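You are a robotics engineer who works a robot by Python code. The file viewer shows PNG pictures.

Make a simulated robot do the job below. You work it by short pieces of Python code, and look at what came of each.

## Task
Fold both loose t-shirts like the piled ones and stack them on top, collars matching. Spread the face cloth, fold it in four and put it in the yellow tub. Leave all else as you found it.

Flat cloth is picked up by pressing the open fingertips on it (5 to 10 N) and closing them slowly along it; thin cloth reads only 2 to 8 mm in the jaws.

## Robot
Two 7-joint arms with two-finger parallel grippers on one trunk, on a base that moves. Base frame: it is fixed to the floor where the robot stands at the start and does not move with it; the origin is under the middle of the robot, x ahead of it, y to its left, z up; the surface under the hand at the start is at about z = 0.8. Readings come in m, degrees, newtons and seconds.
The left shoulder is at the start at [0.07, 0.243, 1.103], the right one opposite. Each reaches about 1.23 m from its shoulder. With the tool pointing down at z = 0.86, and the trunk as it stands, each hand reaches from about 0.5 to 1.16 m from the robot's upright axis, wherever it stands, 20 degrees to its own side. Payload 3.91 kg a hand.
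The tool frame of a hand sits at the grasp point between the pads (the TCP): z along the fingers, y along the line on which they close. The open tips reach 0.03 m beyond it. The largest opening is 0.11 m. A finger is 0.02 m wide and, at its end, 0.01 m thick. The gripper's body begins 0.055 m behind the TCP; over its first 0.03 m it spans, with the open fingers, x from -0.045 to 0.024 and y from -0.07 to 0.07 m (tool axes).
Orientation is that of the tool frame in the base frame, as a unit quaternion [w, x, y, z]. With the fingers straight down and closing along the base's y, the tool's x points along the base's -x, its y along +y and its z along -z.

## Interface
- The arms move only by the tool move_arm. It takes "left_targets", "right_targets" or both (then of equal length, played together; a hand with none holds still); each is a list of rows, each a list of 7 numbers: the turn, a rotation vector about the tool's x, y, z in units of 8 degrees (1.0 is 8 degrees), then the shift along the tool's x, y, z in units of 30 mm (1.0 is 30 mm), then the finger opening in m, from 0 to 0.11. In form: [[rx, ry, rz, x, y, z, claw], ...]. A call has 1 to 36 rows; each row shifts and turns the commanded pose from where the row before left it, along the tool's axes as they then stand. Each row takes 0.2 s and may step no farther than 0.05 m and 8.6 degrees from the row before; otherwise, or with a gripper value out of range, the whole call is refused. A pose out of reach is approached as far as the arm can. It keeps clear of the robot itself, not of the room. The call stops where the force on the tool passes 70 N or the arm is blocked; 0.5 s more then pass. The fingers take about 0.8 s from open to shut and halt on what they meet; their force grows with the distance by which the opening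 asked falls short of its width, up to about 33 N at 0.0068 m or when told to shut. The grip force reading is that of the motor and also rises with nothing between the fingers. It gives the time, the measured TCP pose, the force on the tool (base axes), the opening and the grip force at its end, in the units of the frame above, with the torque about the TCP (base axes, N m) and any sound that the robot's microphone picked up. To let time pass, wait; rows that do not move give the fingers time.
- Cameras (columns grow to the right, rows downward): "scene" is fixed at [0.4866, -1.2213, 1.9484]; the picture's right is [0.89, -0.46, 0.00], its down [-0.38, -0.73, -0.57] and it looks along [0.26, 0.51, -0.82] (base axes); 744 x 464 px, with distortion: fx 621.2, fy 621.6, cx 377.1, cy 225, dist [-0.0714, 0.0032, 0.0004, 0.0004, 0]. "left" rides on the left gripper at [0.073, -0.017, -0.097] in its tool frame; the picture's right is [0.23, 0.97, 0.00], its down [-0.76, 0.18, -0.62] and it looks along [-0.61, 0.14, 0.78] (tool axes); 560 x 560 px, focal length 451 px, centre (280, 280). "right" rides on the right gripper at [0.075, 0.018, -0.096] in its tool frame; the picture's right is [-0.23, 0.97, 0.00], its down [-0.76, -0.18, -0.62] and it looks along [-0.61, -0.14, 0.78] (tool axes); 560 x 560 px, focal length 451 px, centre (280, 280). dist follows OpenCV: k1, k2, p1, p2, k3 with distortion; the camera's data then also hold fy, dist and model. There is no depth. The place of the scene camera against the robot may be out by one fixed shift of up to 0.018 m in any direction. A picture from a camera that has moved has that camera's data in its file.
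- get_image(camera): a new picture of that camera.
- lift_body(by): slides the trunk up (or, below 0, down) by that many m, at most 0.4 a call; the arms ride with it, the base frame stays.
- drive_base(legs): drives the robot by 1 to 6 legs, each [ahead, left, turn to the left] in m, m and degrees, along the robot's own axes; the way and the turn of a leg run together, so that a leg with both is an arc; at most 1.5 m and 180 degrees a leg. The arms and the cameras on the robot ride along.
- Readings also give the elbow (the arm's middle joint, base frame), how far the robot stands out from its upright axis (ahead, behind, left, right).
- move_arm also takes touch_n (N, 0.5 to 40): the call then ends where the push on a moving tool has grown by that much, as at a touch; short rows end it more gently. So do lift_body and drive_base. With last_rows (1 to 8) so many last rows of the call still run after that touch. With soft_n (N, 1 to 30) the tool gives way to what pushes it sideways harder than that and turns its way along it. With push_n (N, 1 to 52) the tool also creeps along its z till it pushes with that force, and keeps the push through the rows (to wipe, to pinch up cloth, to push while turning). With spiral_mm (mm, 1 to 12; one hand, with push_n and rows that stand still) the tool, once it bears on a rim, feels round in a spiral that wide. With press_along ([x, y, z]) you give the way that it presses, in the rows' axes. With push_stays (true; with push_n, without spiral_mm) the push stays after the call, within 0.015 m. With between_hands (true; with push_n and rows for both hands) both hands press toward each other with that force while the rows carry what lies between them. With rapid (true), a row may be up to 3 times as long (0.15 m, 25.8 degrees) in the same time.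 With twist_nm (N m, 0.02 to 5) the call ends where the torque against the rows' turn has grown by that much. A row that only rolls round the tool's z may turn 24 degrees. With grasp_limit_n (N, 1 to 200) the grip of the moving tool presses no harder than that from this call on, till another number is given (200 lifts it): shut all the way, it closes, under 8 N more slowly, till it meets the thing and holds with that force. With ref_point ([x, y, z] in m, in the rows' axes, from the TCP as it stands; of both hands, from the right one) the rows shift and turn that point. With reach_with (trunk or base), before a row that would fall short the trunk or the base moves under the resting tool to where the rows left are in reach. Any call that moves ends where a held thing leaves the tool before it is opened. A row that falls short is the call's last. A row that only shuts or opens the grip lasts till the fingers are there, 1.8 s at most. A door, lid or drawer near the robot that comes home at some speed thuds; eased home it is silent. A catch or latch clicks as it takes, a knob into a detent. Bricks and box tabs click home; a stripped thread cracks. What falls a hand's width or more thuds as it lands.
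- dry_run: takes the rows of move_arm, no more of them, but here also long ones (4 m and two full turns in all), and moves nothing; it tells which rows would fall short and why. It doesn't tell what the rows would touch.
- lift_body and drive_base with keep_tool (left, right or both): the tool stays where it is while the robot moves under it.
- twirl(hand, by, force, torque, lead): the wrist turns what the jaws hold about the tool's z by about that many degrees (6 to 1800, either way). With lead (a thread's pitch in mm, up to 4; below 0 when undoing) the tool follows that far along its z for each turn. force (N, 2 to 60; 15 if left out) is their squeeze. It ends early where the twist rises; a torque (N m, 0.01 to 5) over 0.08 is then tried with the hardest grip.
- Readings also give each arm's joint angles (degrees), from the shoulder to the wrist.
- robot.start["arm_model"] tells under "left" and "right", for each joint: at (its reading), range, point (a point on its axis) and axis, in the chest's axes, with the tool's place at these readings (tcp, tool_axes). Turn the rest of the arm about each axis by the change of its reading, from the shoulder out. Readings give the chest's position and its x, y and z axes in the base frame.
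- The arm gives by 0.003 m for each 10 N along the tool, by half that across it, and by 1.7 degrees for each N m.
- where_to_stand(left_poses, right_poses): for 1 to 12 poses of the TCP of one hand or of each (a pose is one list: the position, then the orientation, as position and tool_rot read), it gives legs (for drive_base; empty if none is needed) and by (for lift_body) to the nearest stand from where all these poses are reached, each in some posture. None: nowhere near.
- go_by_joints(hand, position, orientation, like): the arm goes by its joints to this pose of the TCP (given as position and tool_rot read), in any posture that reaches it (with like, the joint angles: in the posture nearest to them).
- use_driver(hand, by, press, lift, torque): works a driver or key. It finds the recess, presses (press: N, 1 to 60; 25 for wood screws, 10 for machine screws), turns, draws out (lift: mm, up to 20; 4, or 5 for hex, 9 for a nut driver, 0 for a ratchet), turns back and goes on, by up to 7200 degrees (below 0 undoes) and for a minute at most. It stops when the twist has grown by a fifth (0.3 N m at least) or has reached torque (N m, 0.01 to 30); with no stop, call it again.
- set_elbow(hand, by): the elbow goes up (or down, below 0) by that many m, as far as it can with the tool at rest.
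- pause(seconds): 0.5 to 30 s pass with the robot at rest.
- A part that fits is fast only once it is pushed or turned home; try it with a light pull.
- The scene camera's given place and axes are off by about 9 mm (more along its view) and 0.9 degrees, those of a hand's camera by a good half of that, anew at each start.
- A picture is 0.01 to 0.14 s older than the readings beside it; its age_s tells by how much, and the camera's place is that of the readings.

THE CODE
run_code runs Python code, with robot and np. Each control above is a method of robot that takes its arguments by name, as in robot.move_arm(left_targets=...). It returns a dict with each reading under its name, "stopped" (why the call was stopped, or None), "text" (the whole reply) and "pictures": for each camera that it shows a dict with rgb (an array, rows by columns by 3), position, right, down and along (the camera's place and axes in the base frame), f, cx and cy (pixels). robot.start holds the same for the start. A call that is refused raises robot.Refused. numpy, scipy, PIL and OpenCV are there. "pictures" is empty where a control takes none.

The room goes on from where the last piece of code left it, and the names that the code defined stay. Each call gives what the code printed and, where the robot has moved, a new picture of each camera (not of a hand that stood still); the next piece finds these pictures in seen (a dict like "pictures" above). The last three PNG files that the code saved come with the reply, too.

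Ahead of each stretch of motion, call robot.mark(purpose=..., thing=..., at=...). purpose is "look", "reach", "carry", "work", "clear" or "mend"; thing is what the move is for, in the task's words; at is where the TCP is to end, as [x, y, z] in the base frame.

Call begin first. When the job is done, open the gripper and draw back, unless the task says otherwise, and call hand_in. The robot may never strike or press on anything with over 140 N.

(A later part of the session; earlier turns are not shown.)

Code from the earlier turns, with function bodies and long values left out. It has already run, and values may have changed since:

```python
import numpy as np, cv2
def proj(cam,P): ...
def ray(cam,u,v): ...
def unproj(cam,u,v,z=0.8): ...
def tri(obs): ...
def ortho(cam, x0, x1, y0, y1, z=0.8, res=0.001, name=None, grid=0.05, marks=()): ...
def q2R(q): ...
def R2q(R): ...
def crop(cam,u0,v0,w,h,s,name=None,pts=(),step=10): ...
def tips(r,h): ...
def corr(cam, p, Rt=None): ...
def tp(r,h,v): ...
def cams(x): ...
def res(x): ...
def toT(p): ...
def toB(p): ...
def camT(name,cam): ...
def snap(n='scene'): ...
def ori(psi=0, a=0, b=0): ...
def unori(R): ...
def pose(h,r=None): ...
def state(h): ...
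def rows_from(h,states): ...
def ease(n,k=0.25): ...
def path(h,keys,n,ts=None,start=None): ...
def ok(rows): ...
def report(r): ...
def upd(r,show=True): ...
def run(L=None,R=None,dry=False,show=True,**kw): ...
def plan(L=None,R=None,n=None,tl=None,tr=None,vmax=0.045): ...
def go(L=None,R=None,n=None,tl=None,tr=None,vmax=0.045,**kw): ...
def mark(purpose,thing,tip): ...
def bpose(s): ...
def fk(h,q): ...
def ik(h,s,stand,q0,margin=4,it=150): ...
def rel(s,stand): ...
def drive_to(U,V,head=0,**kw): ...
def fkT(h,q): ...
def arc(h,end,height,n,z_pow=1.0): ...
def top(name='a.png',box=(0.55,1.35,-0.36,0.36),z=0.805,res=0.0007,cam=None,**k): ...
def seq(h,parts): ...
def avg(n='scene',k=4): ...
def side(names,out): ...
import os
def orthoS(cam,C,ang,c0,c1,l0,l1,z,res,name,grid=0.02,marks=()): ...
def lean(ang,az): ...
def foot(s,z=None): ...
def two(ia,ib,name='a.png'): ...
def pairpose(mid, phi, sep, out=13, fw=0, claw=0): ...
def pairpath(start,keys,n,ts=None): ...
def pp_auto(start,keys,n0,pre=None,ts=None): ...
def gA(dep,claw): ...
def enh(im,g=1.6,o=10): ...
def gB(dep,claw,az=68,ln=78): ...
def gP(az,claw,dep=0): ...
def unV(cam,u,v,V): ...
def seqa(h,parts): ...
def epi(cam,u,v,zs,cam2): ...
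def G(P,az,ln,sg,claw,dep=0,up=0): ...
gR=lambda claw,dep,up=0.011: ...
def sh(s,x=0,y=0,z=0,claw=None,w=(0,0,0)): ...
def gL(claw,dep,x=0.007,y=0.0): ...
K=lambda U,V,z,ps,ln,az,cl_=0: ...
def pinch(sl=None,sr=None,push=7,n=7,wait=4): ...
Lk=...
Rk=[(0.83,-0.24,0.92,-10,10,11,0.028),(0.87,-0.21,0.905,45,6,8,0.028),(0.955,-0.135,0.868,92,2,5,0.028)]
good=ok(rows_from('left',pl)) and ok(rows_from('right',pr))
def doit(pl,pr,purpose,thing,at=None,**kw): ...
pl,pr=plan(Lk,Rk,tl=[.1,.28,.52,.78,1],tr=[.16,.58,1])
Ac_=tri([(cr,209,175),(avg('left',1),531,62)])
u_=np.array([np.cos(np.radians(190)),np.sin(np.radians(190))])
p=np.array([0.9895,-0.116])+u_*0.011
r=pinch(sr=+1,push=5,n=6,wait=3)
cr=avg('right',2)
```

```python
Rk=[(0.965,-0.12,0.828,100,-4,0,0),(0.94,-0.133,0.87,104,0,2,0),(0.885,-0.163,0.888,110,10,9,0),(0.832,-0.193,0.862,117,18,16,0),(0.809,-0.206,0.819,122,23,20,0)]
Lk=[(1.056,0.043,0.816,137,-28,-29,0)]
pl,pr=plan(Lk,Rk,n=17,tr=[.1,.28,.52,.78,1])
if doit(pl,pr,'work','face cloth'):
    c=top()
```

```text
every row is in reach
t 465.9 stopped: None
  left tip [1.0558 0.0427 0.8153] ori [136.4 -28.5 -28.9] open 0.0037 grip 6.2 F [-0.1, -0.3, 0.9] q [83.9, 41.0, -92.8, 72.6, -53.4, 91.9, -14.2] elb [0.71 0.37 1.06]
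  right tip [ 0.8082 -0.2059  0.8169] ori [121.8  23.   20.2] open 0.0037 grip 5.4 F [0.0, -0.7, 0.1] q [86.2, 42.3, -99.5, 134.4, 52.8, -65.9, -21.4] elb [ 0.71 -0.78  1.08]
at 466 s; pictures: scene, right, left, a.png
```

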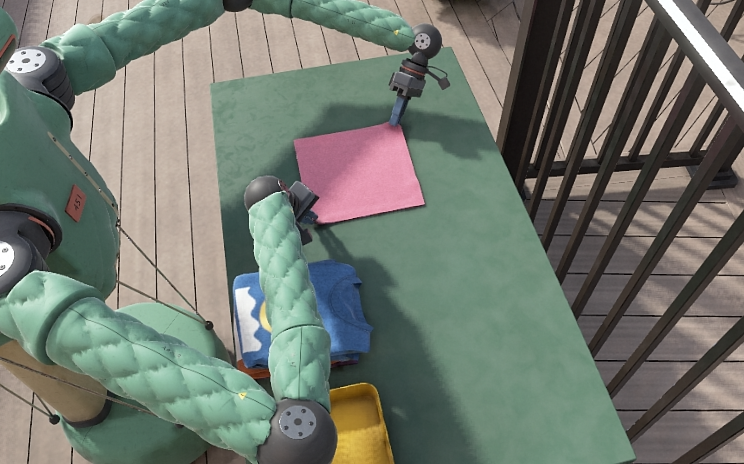

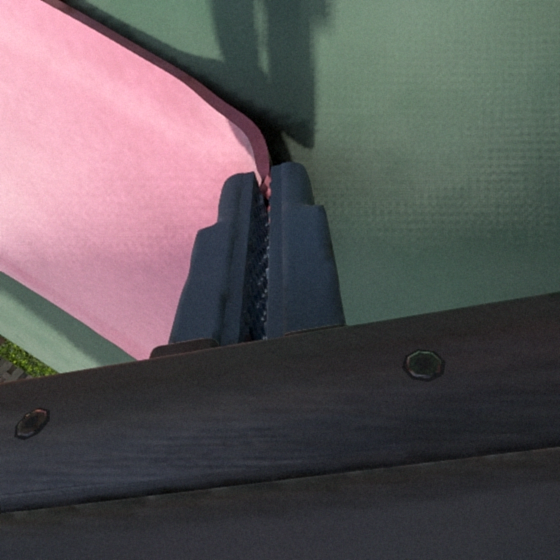

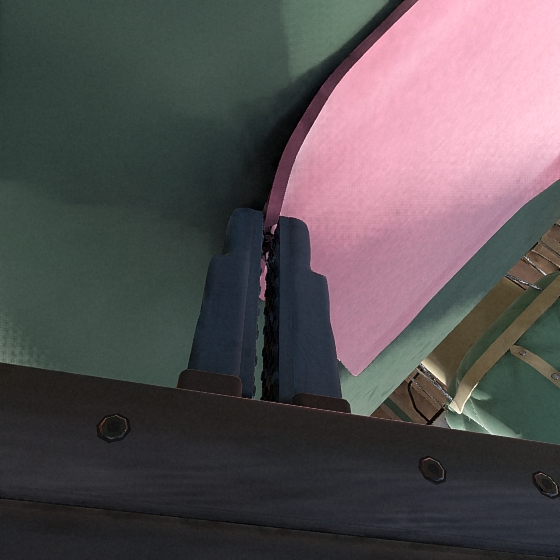

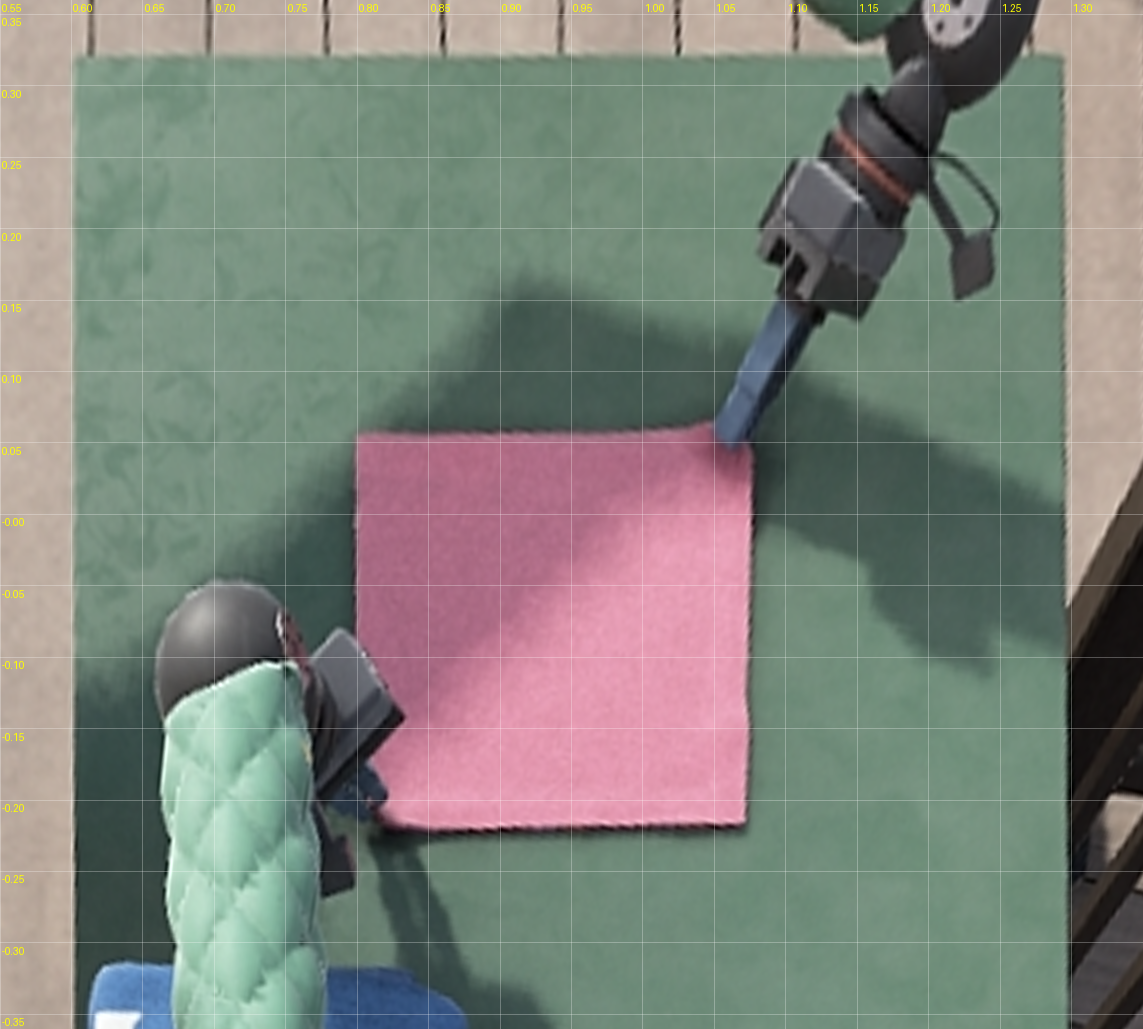

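```python
pl=seq('left',[([(1.057,0.044,0.816,136,-27,-28,0.02)],3),([(1.066,0.053,0.814,133,-18,-18,0.02),(1.078,0.064,0.816,128,-11,-10,0.02),(1.08,0.062,0.85,110,-6,-5,0.026),(1.068,0.043,0.85,90,-4,-3,0.028)],20)])
pr=seq('right',[([(0.807,-0.207,0.815,122,22,19,0.02)],3),([(0.798,-0.214,0.813,120,14,12,0.02),(0.787,-0.222,0.817,116,8,7,0.02),(0.83,-0.222,0.875,108,4,4,0.026),(0.97,-0.21,0.885,97,0,3,0.028),(1.063,-0.202,0.85,90,-4,3,0.028)],20)])
if doit(pl,pr,'reach','face cloth'):
    c=top(box=(0.7,1.2,-0.3,0.15),res=0.0005,grid=0.02); cl=avg('left',2); cr=avg('right',2)
    ortho(cl,0.98,1.14,-0.02,0.14,z=0.804,res=0.0003,grid=0.02,name='b.png');ortho(cr,0.98,1.14,-0.28,-0.12,z=0.804,res=0.0003,grid=0.02,name='b2.png');side(['b.png','b2.png'],'b.png');os.remove('b2.png')
```

```text
every row is in reach
t 470.8 stopped: None
  left tip [1.0682 0.0438 0.8509] ori [90.4 -4.1 -3.1] open 0.0279 grip 0.1 F [0.1, 0.3, 0.3] q [93.8, 42.6, -98.4, 89.0, -82.6, 84.5, -44.2] elb [0.7  0.38 1.13]
  right tip [ 1.0634 -0.2024  0.8497] ori [89.9 -4.   3.1] open 0.0286 grip 0.1 F [0.2, -0.3, 0.4] q [91.6, 24.6, -95.3, 84.9, 96.2, -84.5, -29.8] elb [ 0.79 -0.63  1.12]
at 471 s; pictures: scene, right, left, a.png, b.png
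```

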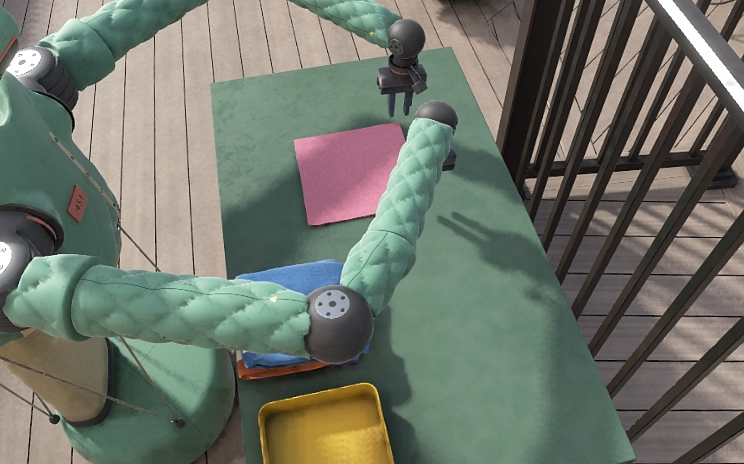

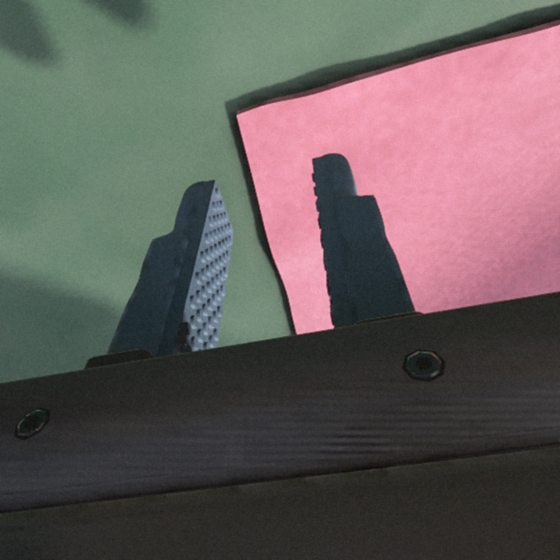

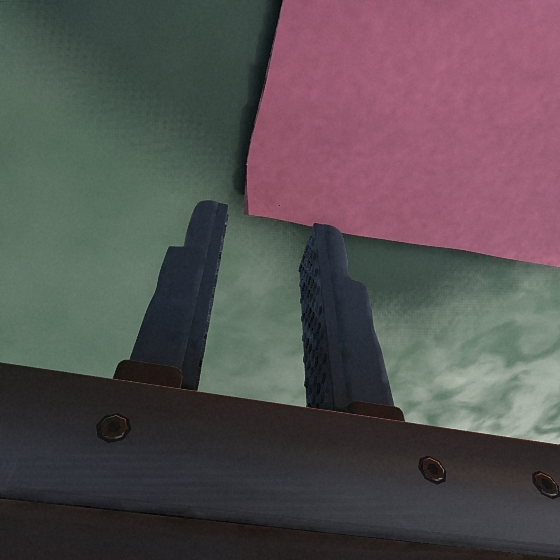

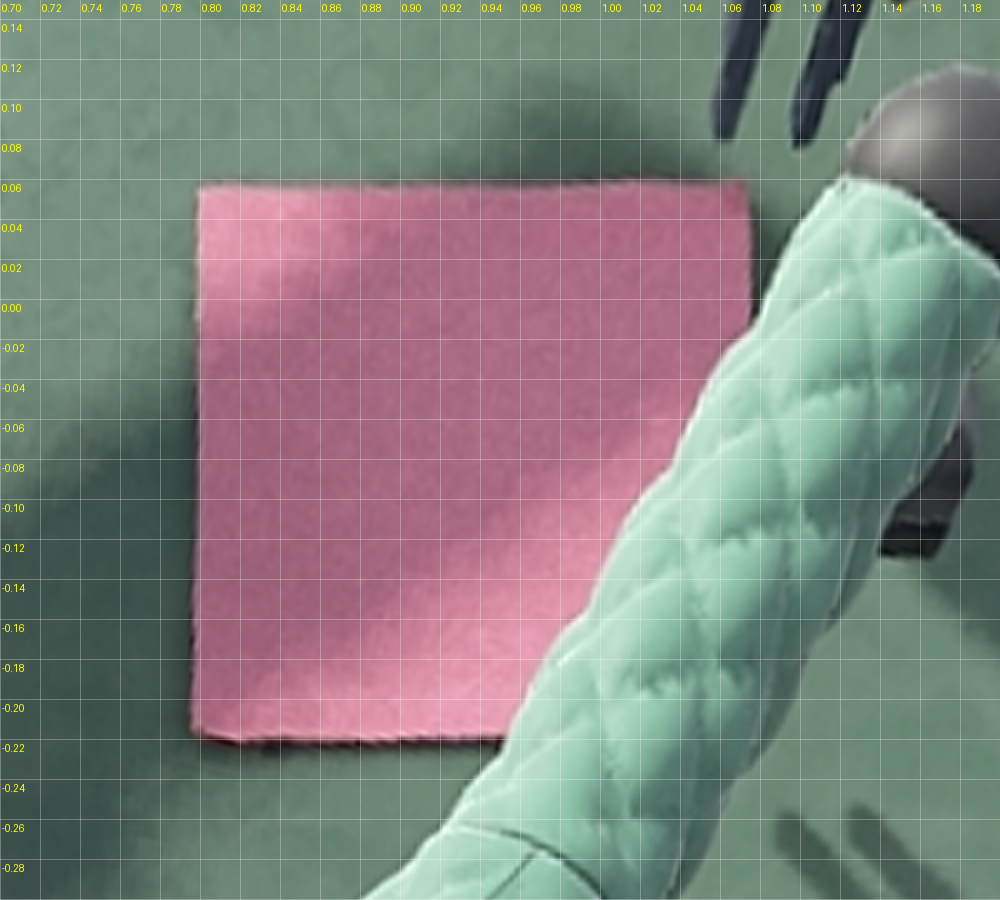

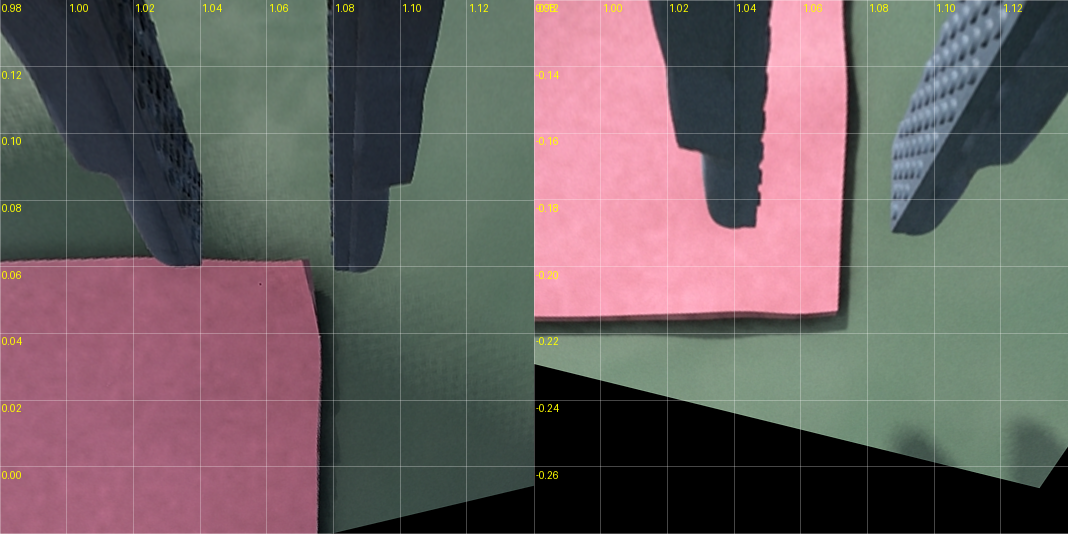

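```python
mark('reach','face cloth',(1.061,-0.2,0.809))
go([(1.065,0.046,0.809,90,-5,-2,0.028)],[(1.061,-0.2,0.809,90,-5,2,0.028)],n=4,show=False)
mark('work','face cloth',(1.049,-0.2,0.803))
r=pinch(+1,+1,push=6,n=6,wait=3)
cl=avg('left',2);cr=avg('right',2); two(enh(crop(cl,170,110,200,200,4,step=20),1.4,5),enh(crop(cr,170,70,200,200,4,step=20),1.2,5),'a.png')
```

```text
t 474.6 stopped: None
  left tip [1.0524 0.0455 0.8032] ori [89.9 -4.7 -2.2] open 0.0051 grip 7.0 F [1.5, -1.1, 5.8] q [90.5, 43.0, -99.7, 90.4, -85.3, 81.9, -43.7] elb [0.7  0.39 1.11]
  right tip [ 1.0487 -0.1993  0.8031] ori [89.9 -4.7  1.9] open 0.0051 grip 5.1 F [1.7, -0.3, 5.6] q [88.2, 24.2, -96.4, 85.6, 93.5, -82.9, -28.7] elb [ 0.79 -0.63  1.1 ]
at 475 s; pictures: scene, right, left, a.png
```

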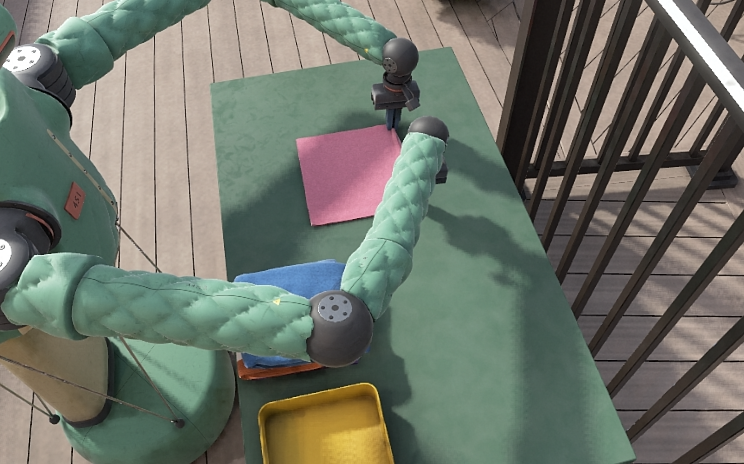

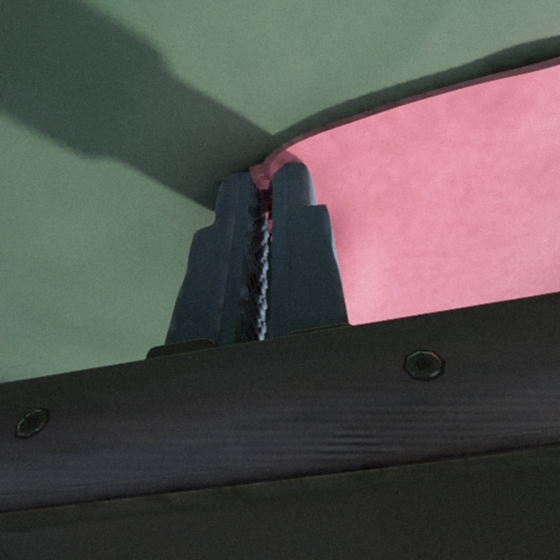

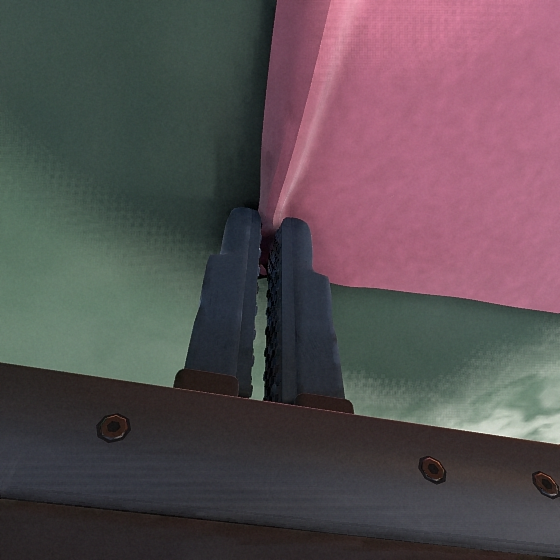

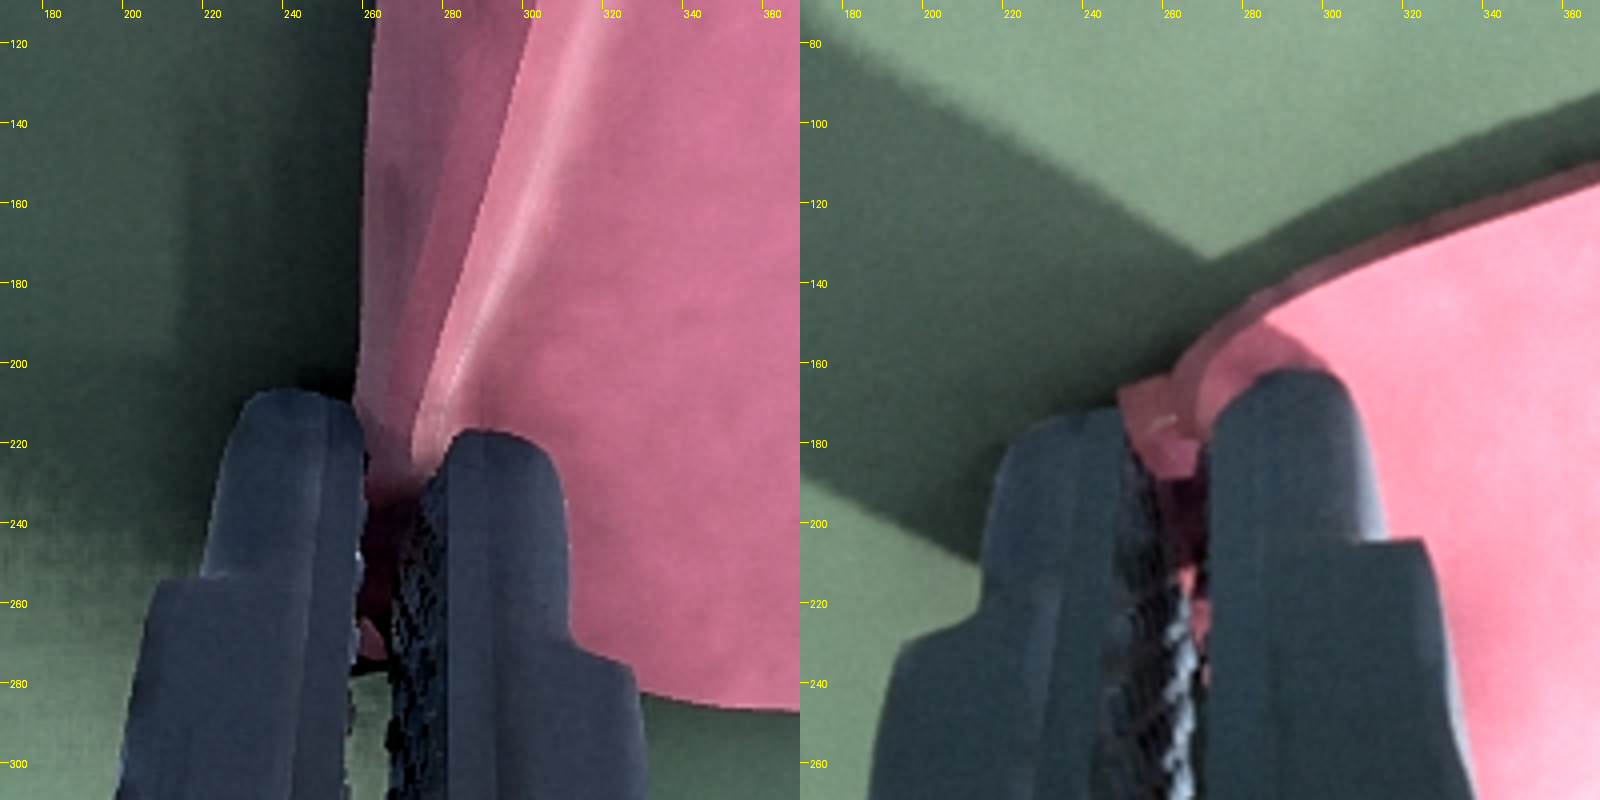

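```python
c=avg(k=3); ortho(c,0.7,1.2,-0.3,0.15,z=0.804,res=0.0005,grid=0.02,name='b.png')
PS=[1.0505,-0.0769,0.8035,90.0-0.87,0.2448,2,-5,0]
k=[[1.049,-0.077,0.825,89.2,0.2455,3,-7,0],[1.012,-0.0775,0.875,89.2,0.246,4,2,0],[0.935,-0.0785,0.898,89.2,0.246,4,18,0],[0.862,-0.080,0.868,89.2,0.246,4,36,0],[0.829,-0.0805,0.826,89.2,0.246,4,46,0]]
pl,pr=pp_auto(PS,k,20,ts=[.08,.28,.54,.8,1])
if doit(pl,pr,'work','face cloth'):
    PS=k[-1]; c=top(box=(0.7,1.2,-0.3,0.15),res=0.0005,grid=0.02,z=0.808)
```

```text
every row is in reach
t 478.9 stopped: None
  left tip [0.8307 0.0425 0.8243] ori [87.3 45.7 -4.8] open 0.0048 grip 5.3 F [-0.1, -0.5, -0.1] q [83.8, 66.5, -104.1, 142.0, -154.4, 69.5, -2.6] elb [0.52 0.53 1.08]
  right tip [ 0.8263 -0.2037  0.8241] ori [91.3 45.8  3.8] open 0.0048 grip 3.5 F [0.4, 0.2, 0.3] q [89.7, 31.8, -108.8, 135.9, 30.6, -89.0, 20.5] elb [ 0.76 -0.69  1.1 ]
at 479 s; pictures: scene, right, left, b.png, a.png
```

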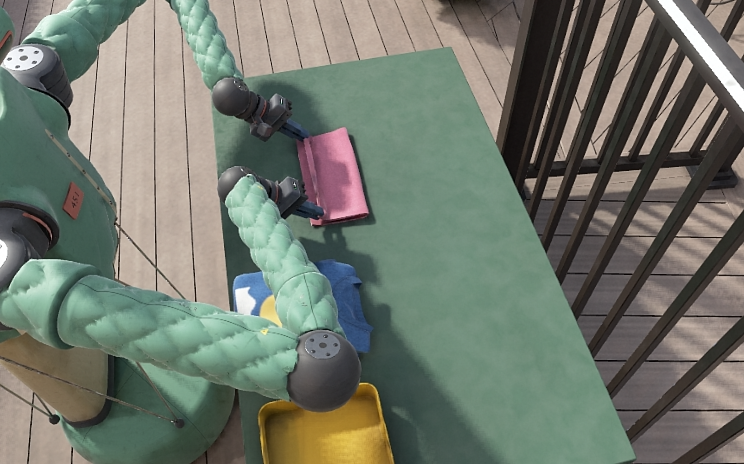

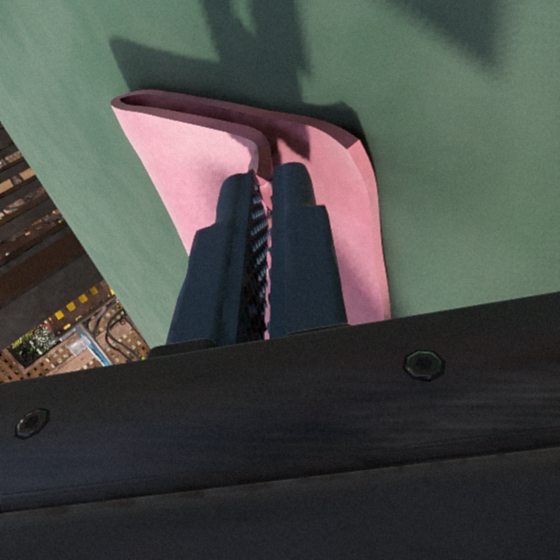

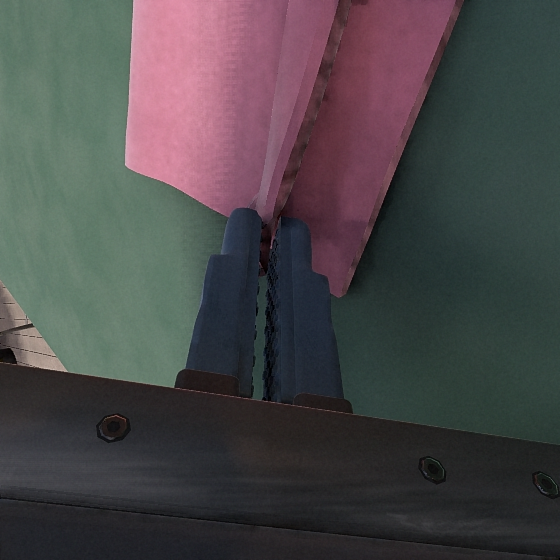

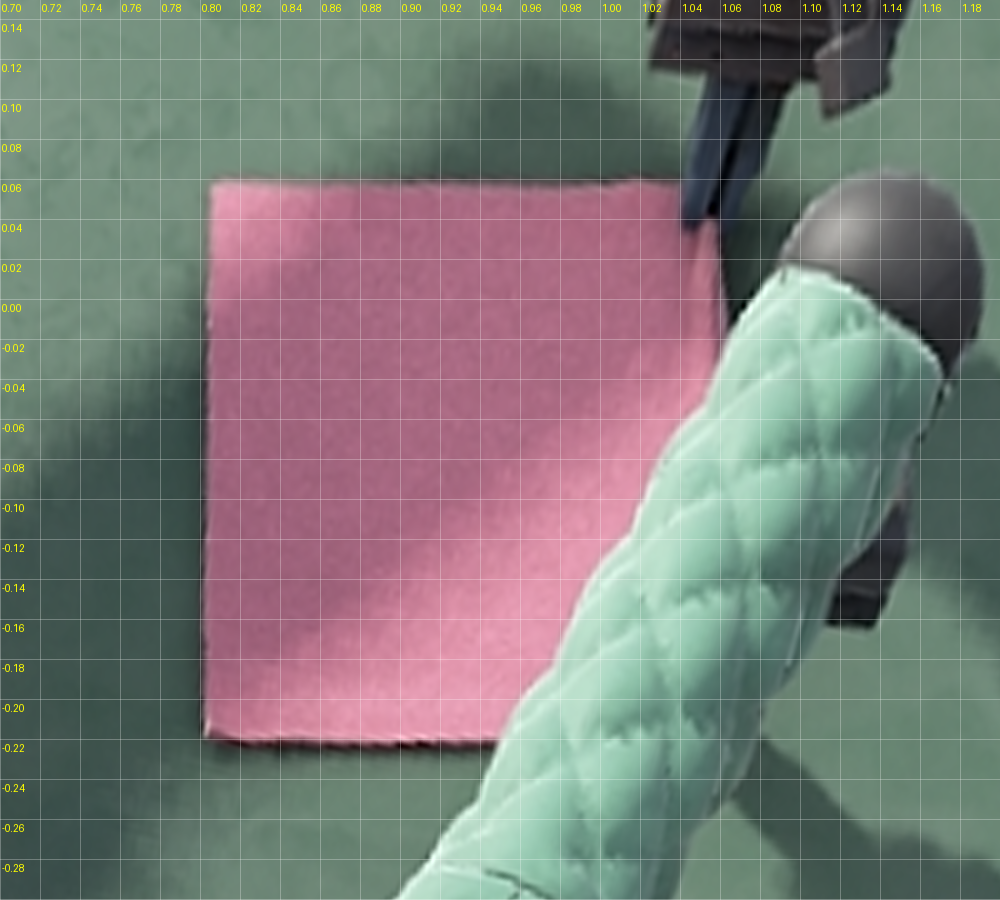

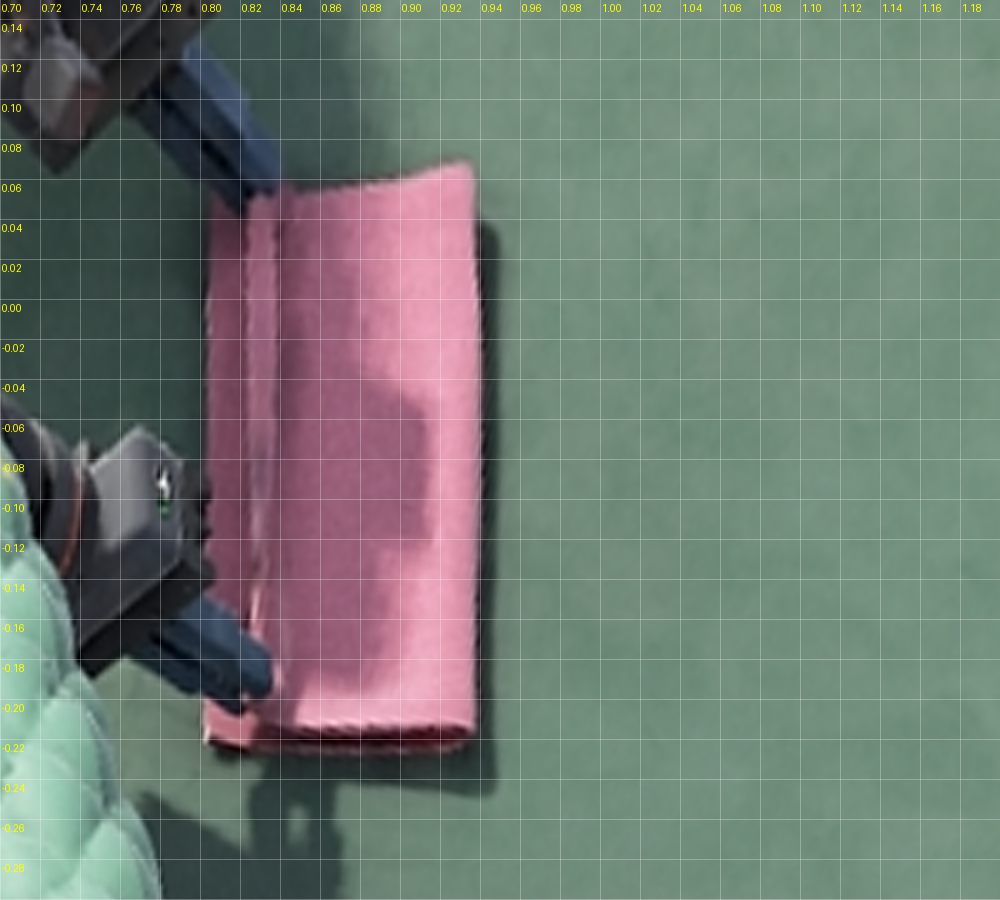

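```python
k1=[[0.826,-0.0803,0.816,89.2,0.246,4,46,0]]; a=pairpath(PS,k1,2)
k2=[[0.8245,-0.0803,0.8185,89.2,0.246,4,43,0.024]]; b=pairpath(k1[-1],k2,3); b[0][:,6]=0.024;b[1][:,6]=0.024
k3=[[0.811,-0.0803,0.8145,89.2,0.246,3,22,0.024],[0.792,-0.0803,0.812,89.2,0.246,2,7,0.024],[0.776,-0.0803,0.815,89.2,0.246,2,3,0.024]]
d_=pairpath(k2[-1],k3,9)
pl=np.vstack([a[0],b[0],d_[0],path('left',[(0.772,0.06,0.87,89,3,-4,0.03),(0.80,0.20,0.98,89,3,-8,0.04)],15,ts=[.3,1],start=d_[0][-1])])
pr=np.vstack([a[1],b[1],d_[1],path('right',[(0.785,-0.206,0.86,62,3,4,0.03),(0.868,-0.21,0.86,0,0,8,0.036)],15,ts=[.33,1],start=d_[1][-1])])
if doit(pl,pr,'reach','face cloth'):
    c=top(box=(0.7,1.2,-0.3,0.15),res=0.0005,grid=0.02,z=0.808); cr=avg('right',3); ortho(cr,0.76,0.98,-0.28,-0.06,z=0.806,res=0.0003,grid=0.02,name='b.png');
```

```text
every row is in reach
t 485.2 stopped: None
  left tip [0.7999 0.2005 0.9796] ori [89.  3. -8.] open 0.0411 grip 0.1 F [0.1, 0.1, 0.5] q [102.6, 78.7, -93.3, 125.8, -79.9, 87.7, -43.9] elb [0.41 0.57 1.15]
  right tip [ 0.8683 -0.2102  0.8597] ori [-0.2 -0.2  8.4] open 0.0347 grip 0.1 F [-0.4, -0.3, 0.3] q [87.9, 36.4, -91.6, 116.2, 88.3, -79.8, 80.3] elb [ 0.74 -0.73  1.1 ]
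at 485 s; pictures: scene, right, left, a.png, b.png
```

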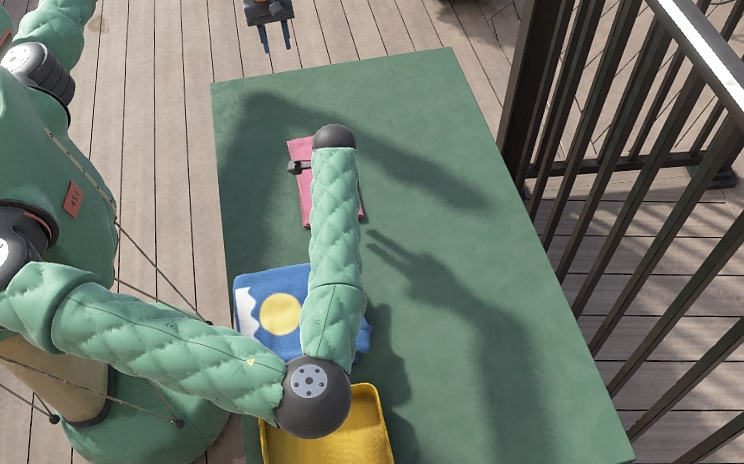

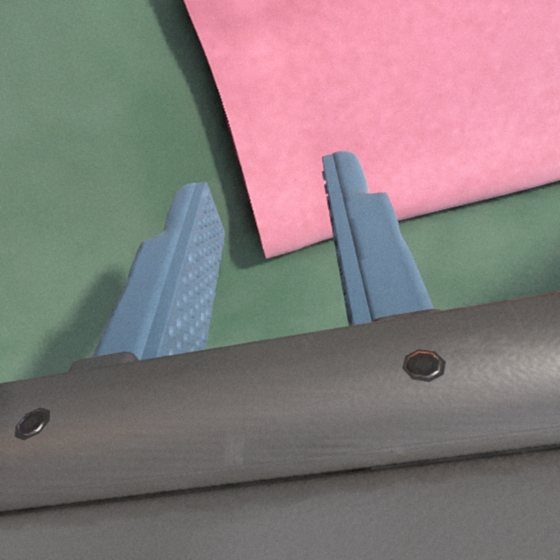

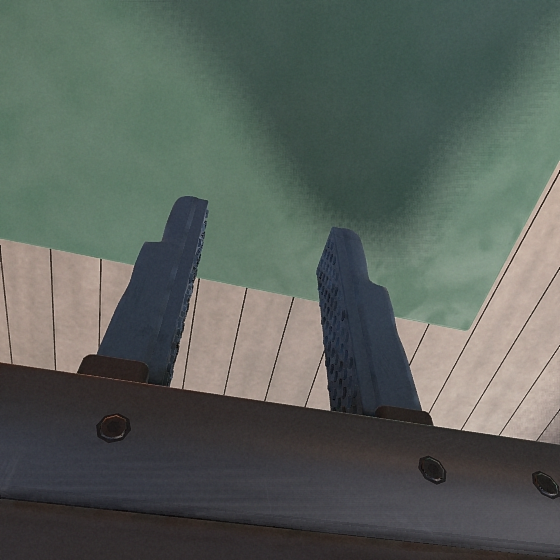

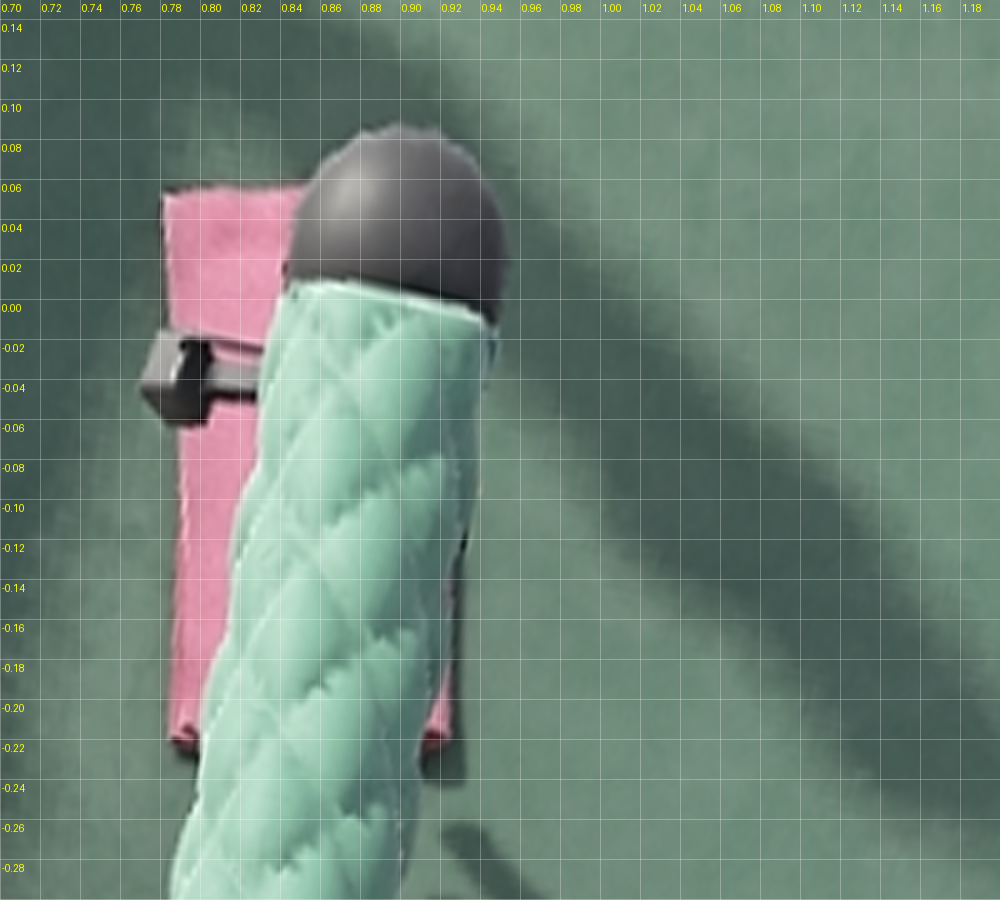

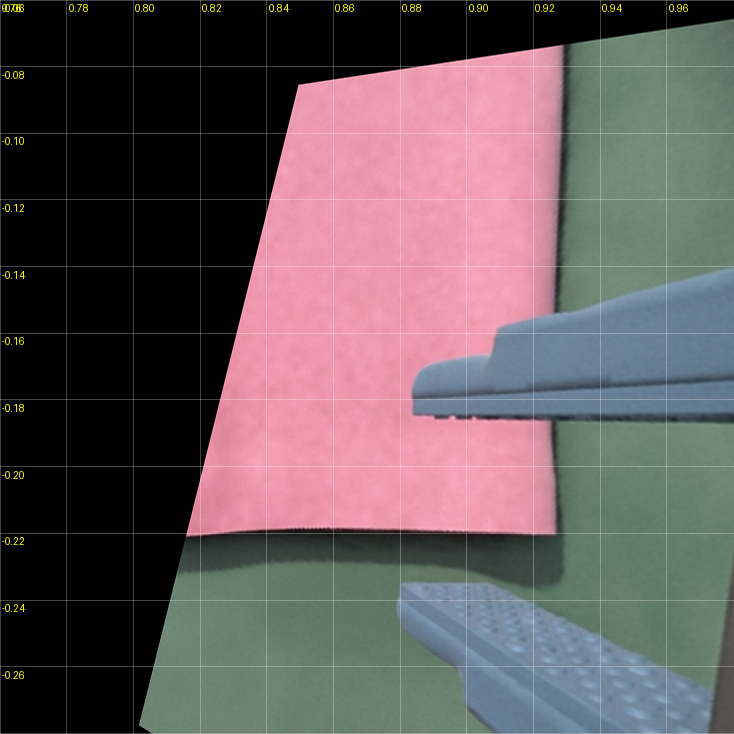

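```python
c=avg(k=10); two(enh(crop(c,295,205,40,35,20,step=5),1.3,20),enh(crop(c,280,128,40,35,20,step=5),1.3,20),'a.png')
for uv,z in[((304,226),0.806),((288,141),0.806)]: print(unproj(c,*uv,z))
```

```text
[ 0.78651801 -0.2179539   0.806     ]
[0.78588364 0.05279727 0.806     ]
at 485 s; pictures: a.png
```

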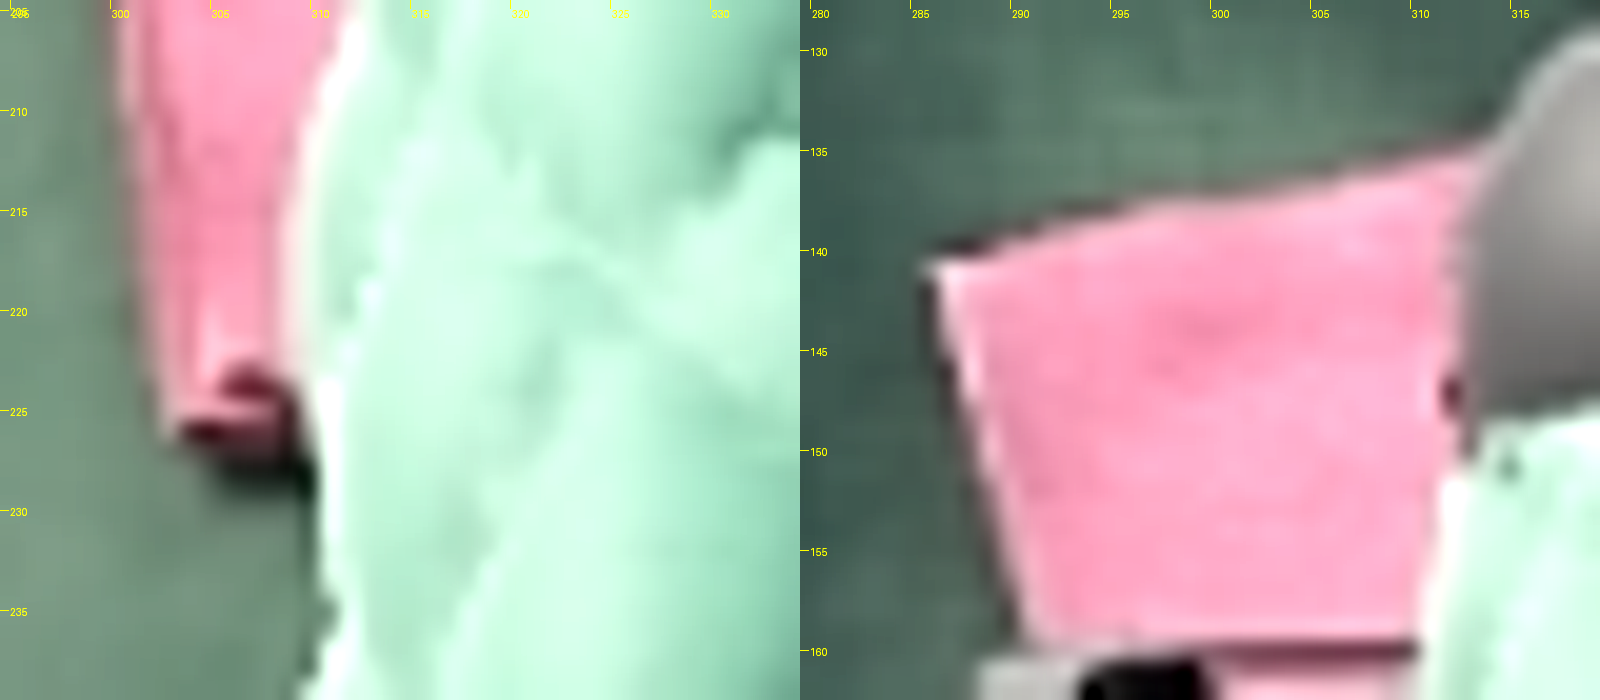

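```python
mark('reach','face cloth',(0.857,-0.206,0.811))
go(R=[(0.857,-0.2065,0.8115,0,0,8,0.036)],n=5,show=False)
mark('work','face cloth',(0.857,-0.19,0.806))
r=pinch(sr=+1,push=7,n=6,wait=3)
cr=avg('right',2); enh(crop(cr,140,0,300,300,3,step=20),1.2,20).save('a.png')
```

```text
t 489.1 stopped: None
  left tip [0.7999 0.2004 0.9795] ori [89.   3.1 -8. ] open 0.0411 grip 0.1 F [0.2, 0.3, 0.2] q [103.2, 78.5, -93.1, 125.7, -79.3, 88.4, -43.8] elb [0.42 0.57 1.14]
  right tip [ 0.8574 -0.1897  0.8051] ori [0.1 0.2 7.8] open 0.0092 grip 33.0 F [0.2, -2.1, 6.0] q [84.6, 34.0, -93.2, 116.0, 83.6, -78.4, 82.5] elb [ 0.75 -0.71  1.06]
at 489 s; pictures: scene, right, a.png
```

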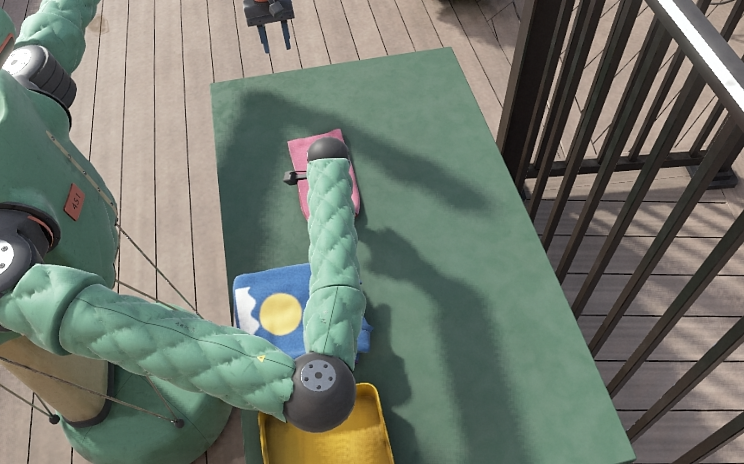

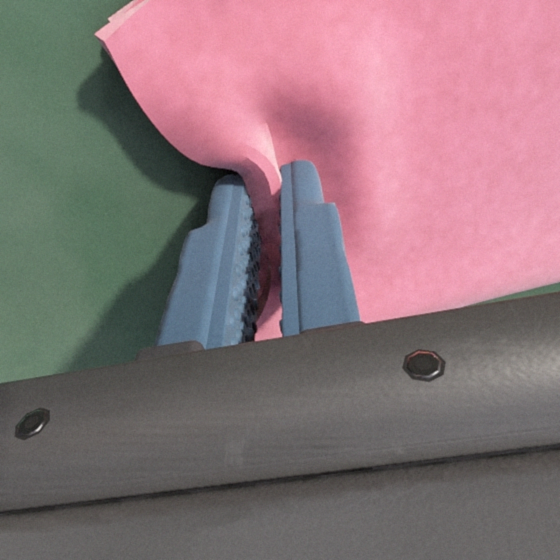

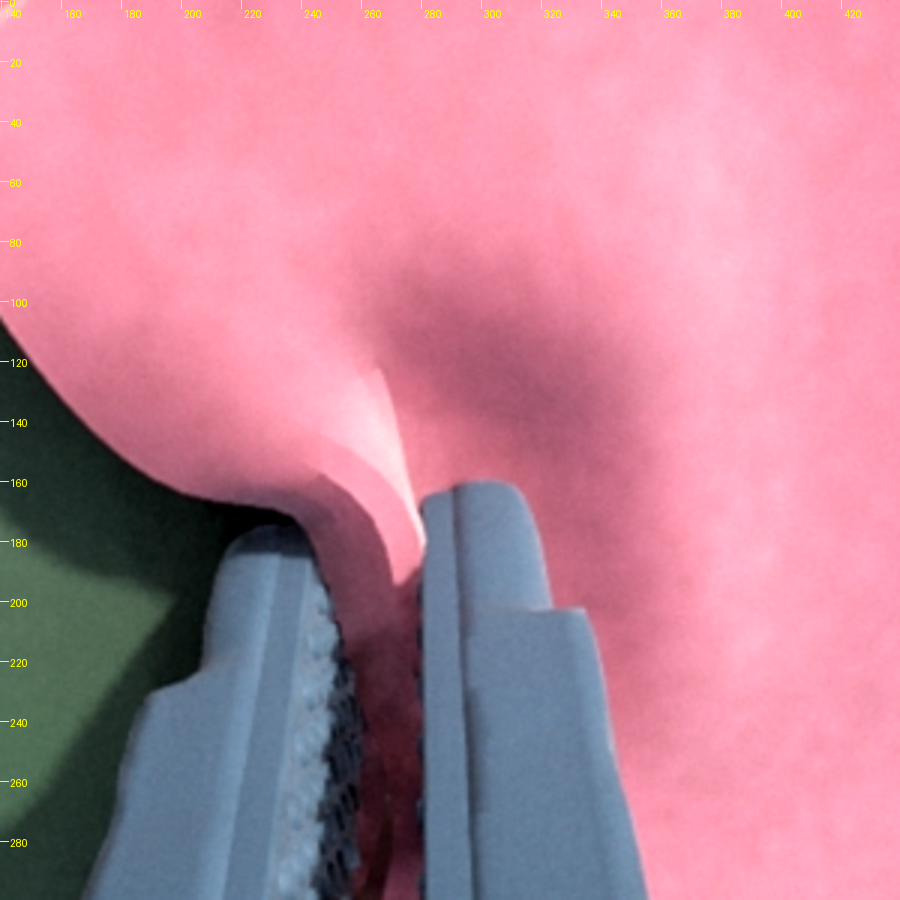

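```python
Rk=[(0.857,-0.188,0.828,0,0,9,0),(0.857,-0.155,0.876,0,0,0,0),(0.857,-0.08,0.90,0,0,-18,0),(0.857,-0.008,0.872,0,0,-36,0),(0.857,0.024,0.832,0,0,-46,0)]
pl,pr=plan(None,Rk,n=19,tr=[.08,.28,.54,.8,1])
if doit(None,pr,'work','face cloth'):
    c=top(box=(0.7,1.05,-0.2,0.15),res=0.0004,grid=0.02,z=0.812); cr=avg('right',3); ortho(cr,0.76,0.98,-0.12,0.1,z=0.81,res=0.0003,grid=0.02,name='b.png');
```

```text
right hand would fall short: row 16, 17, 18, 19 (row 16: the arm would meet the other arm; short by 0.003 m and 1.0 degrees; the last pose is in reach with the trunk moved by 0.05 m; with reach_with the robot looks for a place from which the rows are in reach)
NOT RUN True
at 489 s; pictures: scene
```

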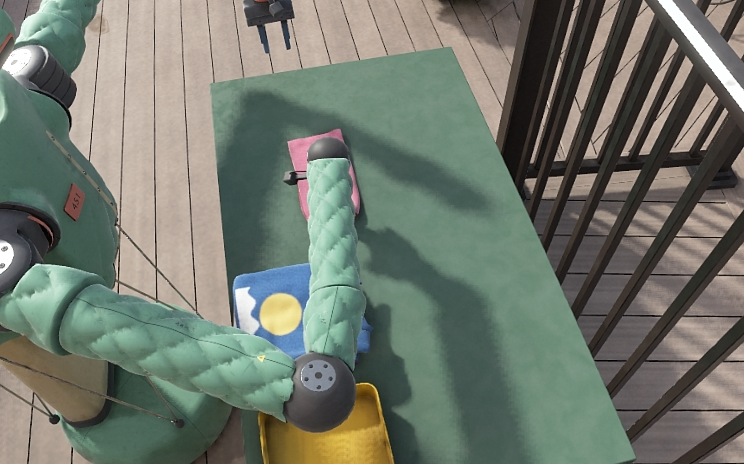

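```python
Lk=[(0.70,0.36,1.0,89,5,-4,0.05)]
pl,pr=plan(Lk,Rk,n=19,tr=[.08,.28,.54,.8,1])
if doit(pl,pr,'work','face cloth'):
    c=top(box=(0.7,1.05,-0.2,0.15),res=0.0004,grid=0.02,z=0.812); cr=avg('right',3); ortho(cr,0.76,0.98,-0.12,0.1,z=0.81,res=0.0003,grid=0.02,name='b.png');
```

```text
every row is in reach
t 493.4 stopped: None
  left tip [0.7007 0.3606 0.9994] ori [88.7  5.1 -4.1] open 0.05 grip 0.1 F [0.1, 0.2, 0.4] q [104.2, 97.9, -88.1, 127.9, -81.2, 97.0, -60.6] elb [0.24 0.58 1.1 ]
  right tip [0.857  0.0248 0.8294] ori [  0.3   0.1 -46.1] open 0.0095 grip 32.5 F [-0.3, -0.6, 0.3] q [103.2, -15.0, -118.6, 79.1, 107.4, -107.8, 86.2] elb [ 0.78 -0.27  1.21]
at 493 s; pictures: scene, right, left, a.png, b.png
```

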